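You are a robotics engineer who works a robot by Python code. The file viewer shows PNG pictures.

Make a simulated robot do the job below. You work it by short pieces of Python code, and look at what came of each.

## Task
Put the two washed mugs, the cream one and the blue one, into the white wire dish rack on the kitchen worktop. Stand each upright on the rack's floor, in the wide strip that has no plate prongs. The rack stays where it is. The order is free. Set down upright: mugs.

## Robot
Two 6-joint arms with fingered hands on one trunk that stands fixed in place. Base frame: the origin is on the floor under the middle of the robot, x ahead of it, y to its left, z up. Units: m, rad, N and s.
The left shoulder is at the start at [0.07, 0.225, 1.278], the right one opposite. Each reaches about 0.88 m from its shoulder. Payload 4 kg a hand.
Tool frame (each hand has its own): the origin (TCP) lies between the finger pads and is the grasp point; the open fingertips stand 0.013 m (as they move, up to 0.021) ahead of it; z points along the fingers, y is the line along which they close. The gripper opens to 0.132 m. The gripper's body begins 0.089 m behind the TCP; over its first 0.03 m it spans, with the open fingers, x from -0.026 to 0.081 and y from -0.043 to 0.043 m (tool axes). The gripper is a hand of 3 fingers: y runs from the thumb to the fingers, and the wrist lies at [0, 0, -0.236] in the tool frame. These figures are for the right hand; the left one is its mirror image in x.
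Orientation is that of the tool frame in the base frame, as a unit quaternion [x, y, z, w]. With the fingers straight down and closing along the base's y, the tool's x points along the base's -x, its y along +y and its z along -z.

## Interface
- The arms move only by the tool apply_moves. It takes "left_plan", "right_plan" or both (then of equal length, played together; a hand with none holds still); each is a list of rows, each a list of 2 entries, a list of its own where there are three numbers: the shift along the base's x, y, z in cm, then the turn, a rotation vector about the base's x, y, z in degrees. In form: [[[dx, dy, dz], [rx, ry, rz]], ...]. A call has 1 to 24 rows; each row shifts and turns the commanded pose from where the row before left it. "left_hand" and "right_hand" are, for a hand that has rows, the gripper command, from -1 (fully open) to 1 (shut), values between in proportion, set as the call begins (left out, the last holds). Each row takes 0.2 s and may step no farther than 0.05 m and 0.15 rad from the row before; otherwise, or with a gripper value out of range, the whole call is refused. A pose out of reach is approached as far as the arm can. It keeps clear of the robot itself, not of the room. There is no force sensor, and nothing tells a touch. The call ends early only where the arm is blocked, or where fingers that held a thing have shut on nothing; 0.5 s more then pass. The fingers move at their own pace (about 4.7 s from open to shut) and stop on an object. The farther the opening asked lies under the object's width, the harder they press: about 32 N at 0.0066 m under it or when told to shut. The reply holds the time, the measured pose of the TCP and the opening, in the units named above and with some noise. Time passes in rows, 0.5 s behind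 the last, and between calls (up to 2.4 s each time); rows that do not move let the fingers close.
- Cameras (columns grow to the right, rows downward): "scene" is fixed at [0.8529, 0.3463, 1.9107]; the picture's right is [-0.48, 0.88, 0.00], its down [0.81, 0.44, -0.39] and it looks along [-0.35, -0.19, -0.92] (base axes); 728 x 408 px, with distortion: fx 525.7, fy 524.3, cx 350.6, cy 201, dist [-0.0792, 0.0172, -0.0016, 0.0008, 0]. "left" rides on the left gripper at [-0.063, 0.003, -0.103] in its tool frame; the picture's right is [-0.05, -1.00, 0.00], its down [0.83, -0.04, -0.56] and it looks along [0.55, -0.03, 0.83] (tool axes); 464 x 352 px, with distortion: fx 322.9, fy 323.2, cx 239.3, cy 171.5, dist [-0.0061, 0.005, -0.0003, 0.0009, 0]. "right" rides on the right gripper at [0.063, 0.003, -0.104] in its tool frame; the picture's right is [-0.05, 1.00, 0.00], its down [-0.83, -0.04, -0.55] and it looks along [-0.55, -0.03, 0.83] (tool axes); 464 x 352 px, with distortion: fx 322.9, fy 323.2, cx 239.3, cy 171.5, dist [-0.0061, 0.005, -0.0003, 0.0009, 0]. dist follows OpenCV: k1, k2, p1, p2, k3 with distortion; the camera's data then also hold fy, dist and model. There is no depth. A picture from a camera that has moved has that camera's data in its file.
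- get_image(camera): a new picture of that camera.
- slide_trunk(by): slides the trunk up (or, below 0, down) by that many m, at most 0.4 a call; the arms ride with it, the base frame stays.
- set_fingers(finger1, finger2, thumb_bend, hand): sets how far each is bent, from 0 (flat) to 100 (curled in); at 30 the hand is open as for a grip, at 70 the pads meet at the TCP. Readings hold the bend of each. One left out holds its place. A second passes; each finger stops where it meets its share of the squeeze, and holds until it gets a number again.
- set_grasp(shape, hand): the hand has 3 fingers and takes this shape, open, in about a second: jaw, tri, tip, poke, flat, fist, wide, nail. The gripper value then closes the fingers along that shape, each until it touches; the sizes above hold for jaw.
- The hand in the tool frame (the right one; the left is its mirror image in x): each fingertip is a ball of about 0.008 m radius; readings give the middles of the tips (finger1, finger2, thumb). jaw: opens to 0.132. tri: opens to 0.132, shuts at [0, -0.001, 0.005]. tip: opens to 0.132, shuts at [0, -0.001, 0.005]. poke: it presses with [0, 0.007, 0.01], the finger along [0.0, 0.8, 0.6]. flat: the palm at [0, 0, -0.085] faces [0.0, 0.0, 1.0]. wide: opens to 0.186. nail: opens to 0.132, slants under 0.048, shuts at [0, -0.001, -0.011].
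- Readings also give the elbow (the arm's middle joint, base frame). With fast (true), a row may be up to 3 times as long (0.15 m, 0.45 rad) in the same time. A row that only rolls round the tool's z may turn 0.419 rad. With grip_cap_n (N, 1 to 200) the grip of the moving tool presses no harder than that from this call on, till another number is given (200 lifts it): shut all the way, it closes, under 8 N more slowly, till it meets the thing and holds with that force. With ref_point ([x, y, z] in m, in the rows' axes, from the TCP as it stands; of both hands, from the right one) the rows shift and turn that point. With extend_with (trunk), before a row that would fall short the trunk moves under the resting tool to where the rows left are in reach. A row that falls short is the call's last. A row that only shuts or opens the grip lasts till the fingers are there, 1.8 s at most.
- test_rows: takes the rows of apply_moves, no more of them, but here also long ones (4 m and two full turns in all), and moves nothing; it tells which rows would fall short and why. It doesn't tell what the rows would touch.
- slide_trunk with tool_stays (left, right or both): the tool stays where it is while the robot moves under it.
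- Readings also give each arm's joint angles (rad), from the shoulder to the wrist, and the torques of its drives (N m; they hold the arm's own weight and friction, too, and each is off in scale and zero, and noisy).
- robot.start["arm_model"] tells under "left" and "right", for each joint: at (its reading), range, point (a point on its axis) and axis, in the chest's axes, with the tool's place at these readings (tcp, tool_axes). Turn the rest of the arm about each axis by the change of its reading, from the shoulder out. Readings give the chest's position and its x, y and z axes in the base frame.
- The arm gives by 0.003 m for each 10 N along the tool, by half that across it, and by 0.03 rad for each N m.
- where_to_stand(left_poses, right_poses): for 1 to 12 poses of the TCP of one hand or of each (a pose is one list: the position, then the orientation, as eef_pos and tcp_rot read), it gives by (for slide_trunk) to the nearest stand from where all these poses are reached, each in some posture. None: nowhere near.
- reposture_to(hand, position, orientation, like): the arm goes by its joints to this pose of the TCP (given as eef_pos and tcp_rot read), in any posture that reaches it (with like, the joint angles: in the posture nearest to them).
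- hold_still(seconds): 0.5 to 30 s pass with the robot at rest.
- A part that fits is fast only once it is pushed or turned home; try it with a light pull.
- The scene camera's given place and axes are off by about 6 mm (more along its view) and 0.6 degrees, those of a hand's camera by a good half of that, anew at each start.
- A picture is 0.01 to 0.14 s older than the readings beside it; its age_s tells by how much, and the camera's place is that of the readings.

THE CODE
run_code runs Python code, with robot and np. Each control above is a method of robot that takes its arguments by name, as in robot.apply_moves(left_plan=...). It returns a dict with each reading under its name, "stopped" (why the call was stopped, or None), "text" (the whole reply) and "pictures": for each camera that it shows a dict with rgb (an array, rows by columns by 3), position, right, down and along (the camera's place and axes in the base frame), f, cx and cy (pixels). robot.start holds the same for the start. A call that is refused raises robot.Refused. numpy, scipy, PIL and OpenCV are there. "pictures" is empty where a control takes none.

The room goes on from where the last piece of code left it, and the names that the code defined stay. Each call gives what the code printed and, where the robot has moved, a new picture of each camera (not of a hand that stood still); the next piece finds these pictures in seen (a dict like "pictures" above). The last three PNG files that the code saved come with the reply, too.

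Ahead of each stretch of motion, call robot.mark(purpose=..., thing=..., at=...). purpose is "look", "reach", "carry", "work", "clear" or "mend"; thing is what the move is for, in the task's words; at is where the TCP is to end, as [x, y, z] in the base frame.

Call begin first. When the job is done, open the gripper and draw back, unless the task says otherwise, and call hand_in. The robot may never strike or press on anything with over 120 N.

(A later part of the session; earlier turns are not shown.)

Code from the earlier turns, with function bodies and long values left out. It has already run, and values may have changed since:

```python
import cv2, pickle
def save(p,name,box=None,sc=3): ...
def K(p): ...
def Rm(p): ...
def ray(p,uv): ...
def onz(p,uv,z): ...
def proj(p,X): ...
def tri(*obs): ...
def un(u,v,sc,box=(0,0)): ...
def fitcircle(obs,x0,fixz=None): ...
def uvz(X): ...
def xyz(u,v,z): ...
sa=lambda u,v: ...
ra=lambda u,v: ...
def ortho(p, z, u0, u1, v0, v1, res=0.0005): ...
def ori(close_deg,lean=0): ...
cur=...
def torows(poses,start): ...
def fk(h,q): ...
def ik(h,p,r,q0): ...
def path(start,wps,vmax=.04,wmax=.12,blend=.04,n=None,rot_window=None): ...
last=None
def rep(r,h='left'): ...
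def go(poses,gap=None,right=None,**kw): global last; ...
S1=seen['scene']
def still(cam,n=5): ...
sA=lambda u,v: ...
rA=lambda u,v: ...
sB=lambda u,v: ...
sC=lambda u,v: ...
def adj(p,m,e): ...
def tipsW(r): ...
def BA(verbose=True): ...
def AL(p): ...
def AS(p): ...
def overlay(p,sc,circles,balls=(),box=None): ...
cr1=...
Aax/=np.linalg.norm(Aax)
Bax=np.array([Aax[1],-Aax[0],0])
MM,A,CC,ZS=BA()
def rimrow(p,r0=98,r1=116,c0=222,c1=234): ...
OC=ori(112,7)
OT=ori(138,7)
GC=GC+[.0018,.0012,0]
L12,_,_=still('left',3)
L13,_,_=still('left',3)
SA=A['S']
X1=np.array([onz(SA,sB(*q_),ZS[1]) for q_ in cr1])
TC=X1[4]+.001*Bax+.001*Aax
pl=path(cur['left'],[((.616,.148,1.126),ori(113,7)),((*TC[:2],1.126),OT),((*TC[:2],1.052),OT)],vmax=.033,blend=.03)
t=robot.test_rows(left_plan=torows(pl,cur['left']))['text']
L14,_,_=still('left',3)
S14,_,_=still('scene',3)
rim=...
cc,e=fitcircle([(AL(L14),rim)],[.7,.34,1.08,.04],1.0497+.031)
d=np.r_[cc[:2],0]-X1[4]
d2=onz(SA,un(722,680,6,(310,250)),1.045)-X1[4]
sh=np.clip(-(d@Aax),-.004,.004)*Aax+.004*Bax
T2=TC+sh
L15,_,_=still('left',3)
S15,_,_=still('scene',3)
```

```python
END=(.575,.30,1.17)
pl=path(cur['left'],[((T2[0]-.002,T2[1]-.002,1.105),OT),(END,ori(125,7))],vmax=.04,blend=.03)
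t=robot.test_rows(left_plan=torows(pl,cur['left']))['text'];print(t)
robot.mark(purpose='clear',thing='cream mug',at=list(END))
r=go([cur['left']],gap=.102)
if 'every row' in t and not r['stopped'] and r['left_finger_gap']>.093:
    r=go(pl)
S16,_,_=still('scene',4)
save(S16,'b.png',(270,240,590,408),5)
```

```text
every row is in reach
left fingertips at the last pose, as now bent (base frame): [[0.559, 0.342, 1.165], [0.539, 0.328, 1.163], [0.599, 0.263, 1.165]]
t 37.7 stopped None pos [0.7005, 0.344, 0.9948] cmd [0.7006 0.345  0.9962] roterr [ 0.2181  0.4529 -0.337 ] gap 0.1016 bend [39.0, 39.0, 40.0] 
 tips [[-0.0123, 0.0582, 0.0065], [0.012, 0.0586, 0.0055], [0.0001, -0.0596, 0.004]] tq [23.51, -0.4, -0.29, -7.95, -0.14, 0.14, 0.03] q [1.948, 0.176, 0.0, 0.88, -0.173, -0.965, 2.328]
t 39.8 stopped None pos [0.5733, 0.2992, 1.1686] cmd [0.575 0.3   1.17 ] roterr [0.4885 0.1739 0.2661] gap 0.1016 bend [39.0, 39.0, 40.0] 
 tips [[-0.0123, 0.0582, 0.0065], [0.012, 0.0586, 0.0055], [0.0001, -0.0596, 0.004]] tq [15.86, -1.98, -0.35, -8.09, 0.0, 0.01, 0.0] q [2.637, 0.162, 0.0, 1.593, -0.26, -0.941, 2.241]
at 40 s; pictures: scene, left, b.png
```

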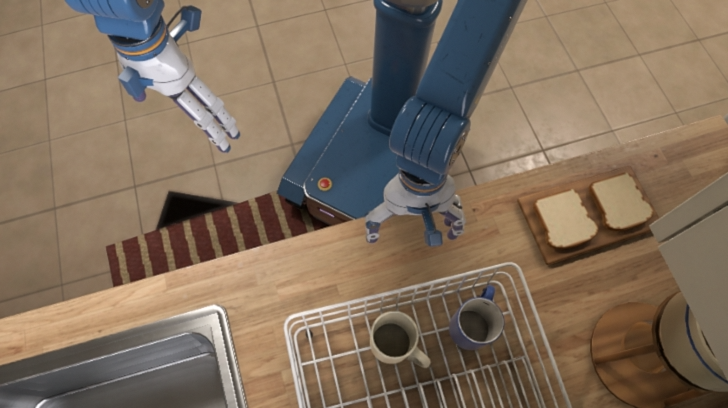

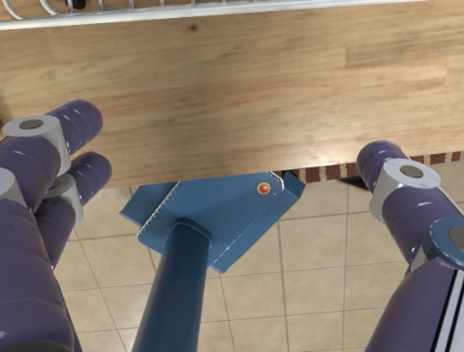

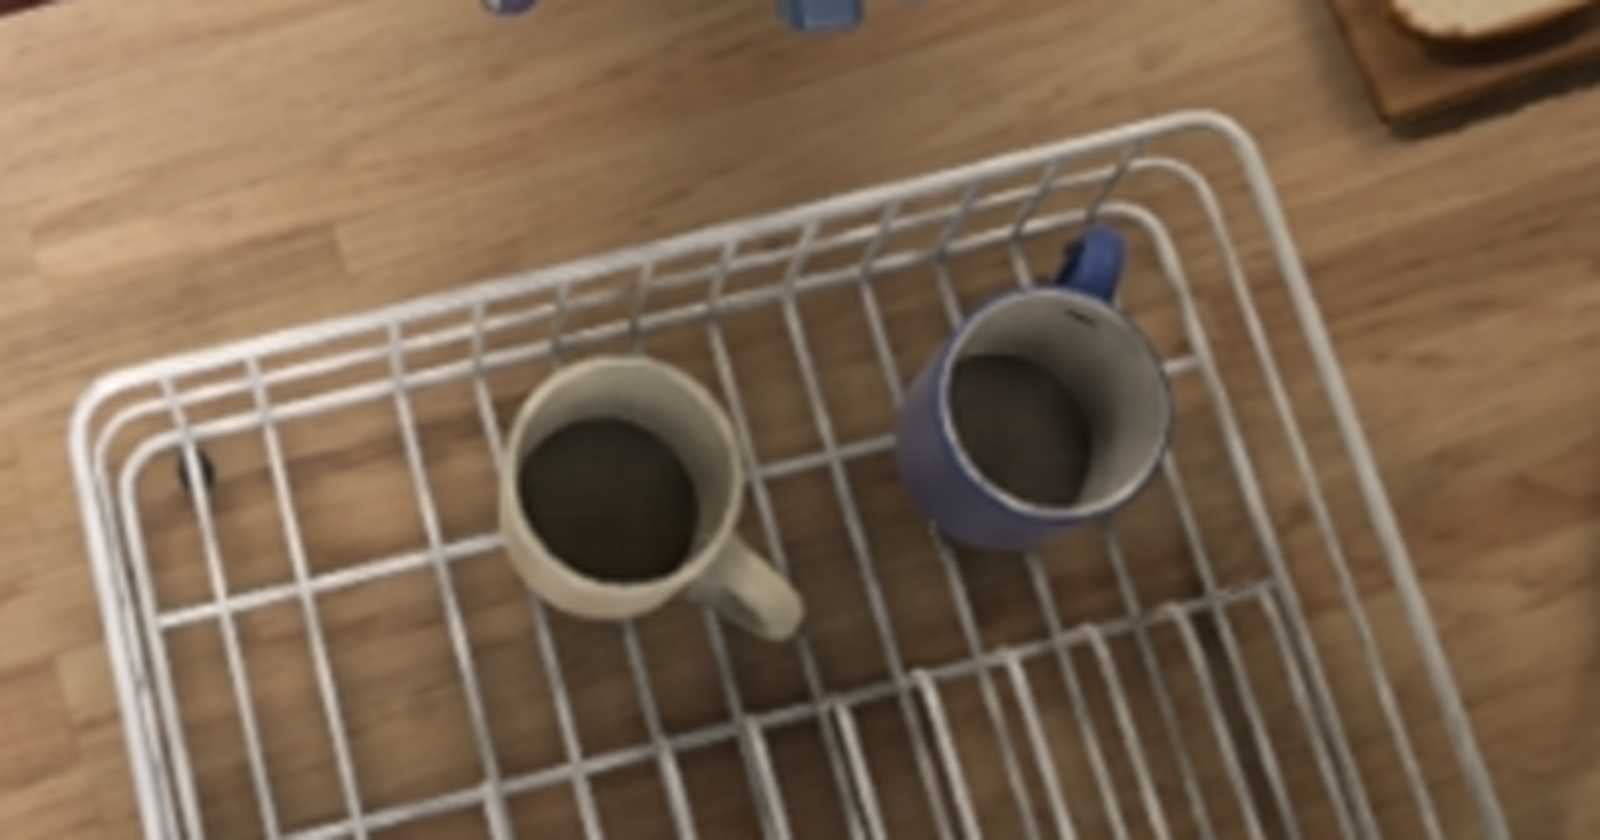

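```python
bx=(270,240);SS=AS(S16)
cc_=[un(*q_,5,bx) for q_ in[(503,478),(622,354),(746,475),(622,598),(537,390),(710,390),(540,565)]]
bb_=[un(*q_,5,bx) for q_ in[(936,400),(1050,284),(1174,405),(1058,524),(968,320),(1140,490),(975,490)]]
c1,_=fitcircle([(SS,cc_)],[.7,.34,1,.04],1.027);c2,_=fitcircle([(SS,bb_)],[.61,.46,1,.04],1.027)
for c_ in(c1,c2): d=np.r_[c_[:2],0]-X1[0];print(c_[[0,1,3]],d@Aax,d@Bax)
overlay(SS,5,[(*c1[:2],1.027,c1[3]),(*c1[:2],.934,.036),(*c2[:2],1.027,c2[3]),(*c2[:2],.934,.036)],box=(270,240,590,408)).save('a.png')
for n,(x0,y0,x1,y1) in dict(rackR=(280,305,360,400),rackL=(505,260,575,400),board=(590,170,650,235)).items():
    g=lambda p:np.asarray(p['rgb'],float)[y0:y1,x0:x1].mean(2)
    print(n,cv2.phaseCorrelate(g(S1),g(S16)))
```

```text
[0.6975 0.3428 0.0405] 0.14257107441450612 0.0005173024784189394
[0.6087 0.4605 0.0402] 0.28950031700512213 0.012285522708043742
rackR ((-0.036899384434214255, -0.04545837100964434), 0.958358203563318)
rackL ((-0.011128780259461735, -0.06397009991715663), 0.8728497130786187)
board ((-0.04065563771634473, 0.03489953503742527), 0.9958187375702102)
at 40 s; pictures: a.png
```

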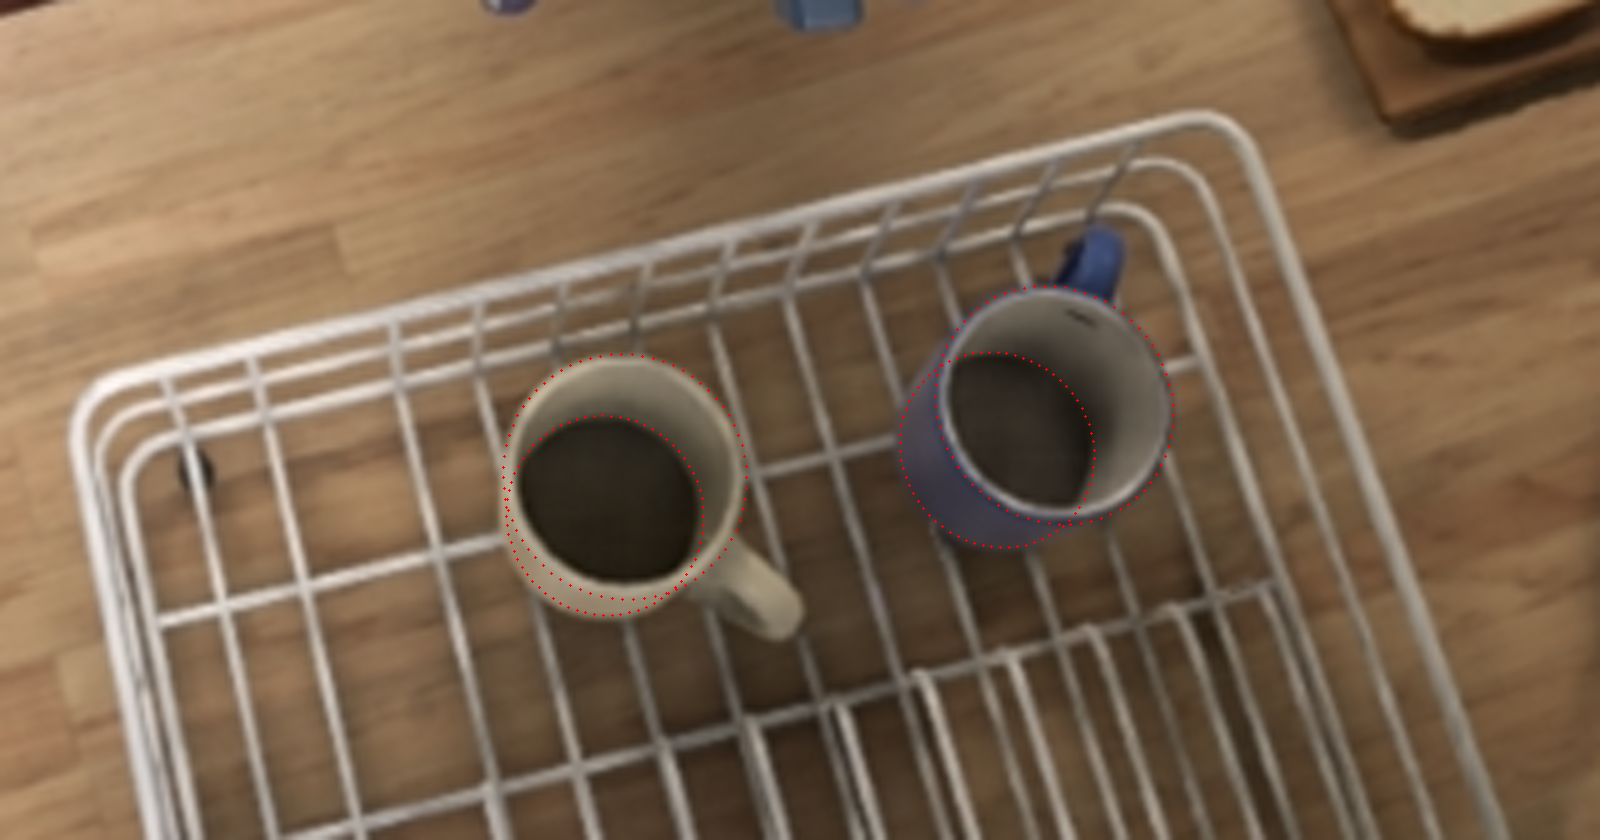

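Request:
hand_in()

```text
Handed in.
```

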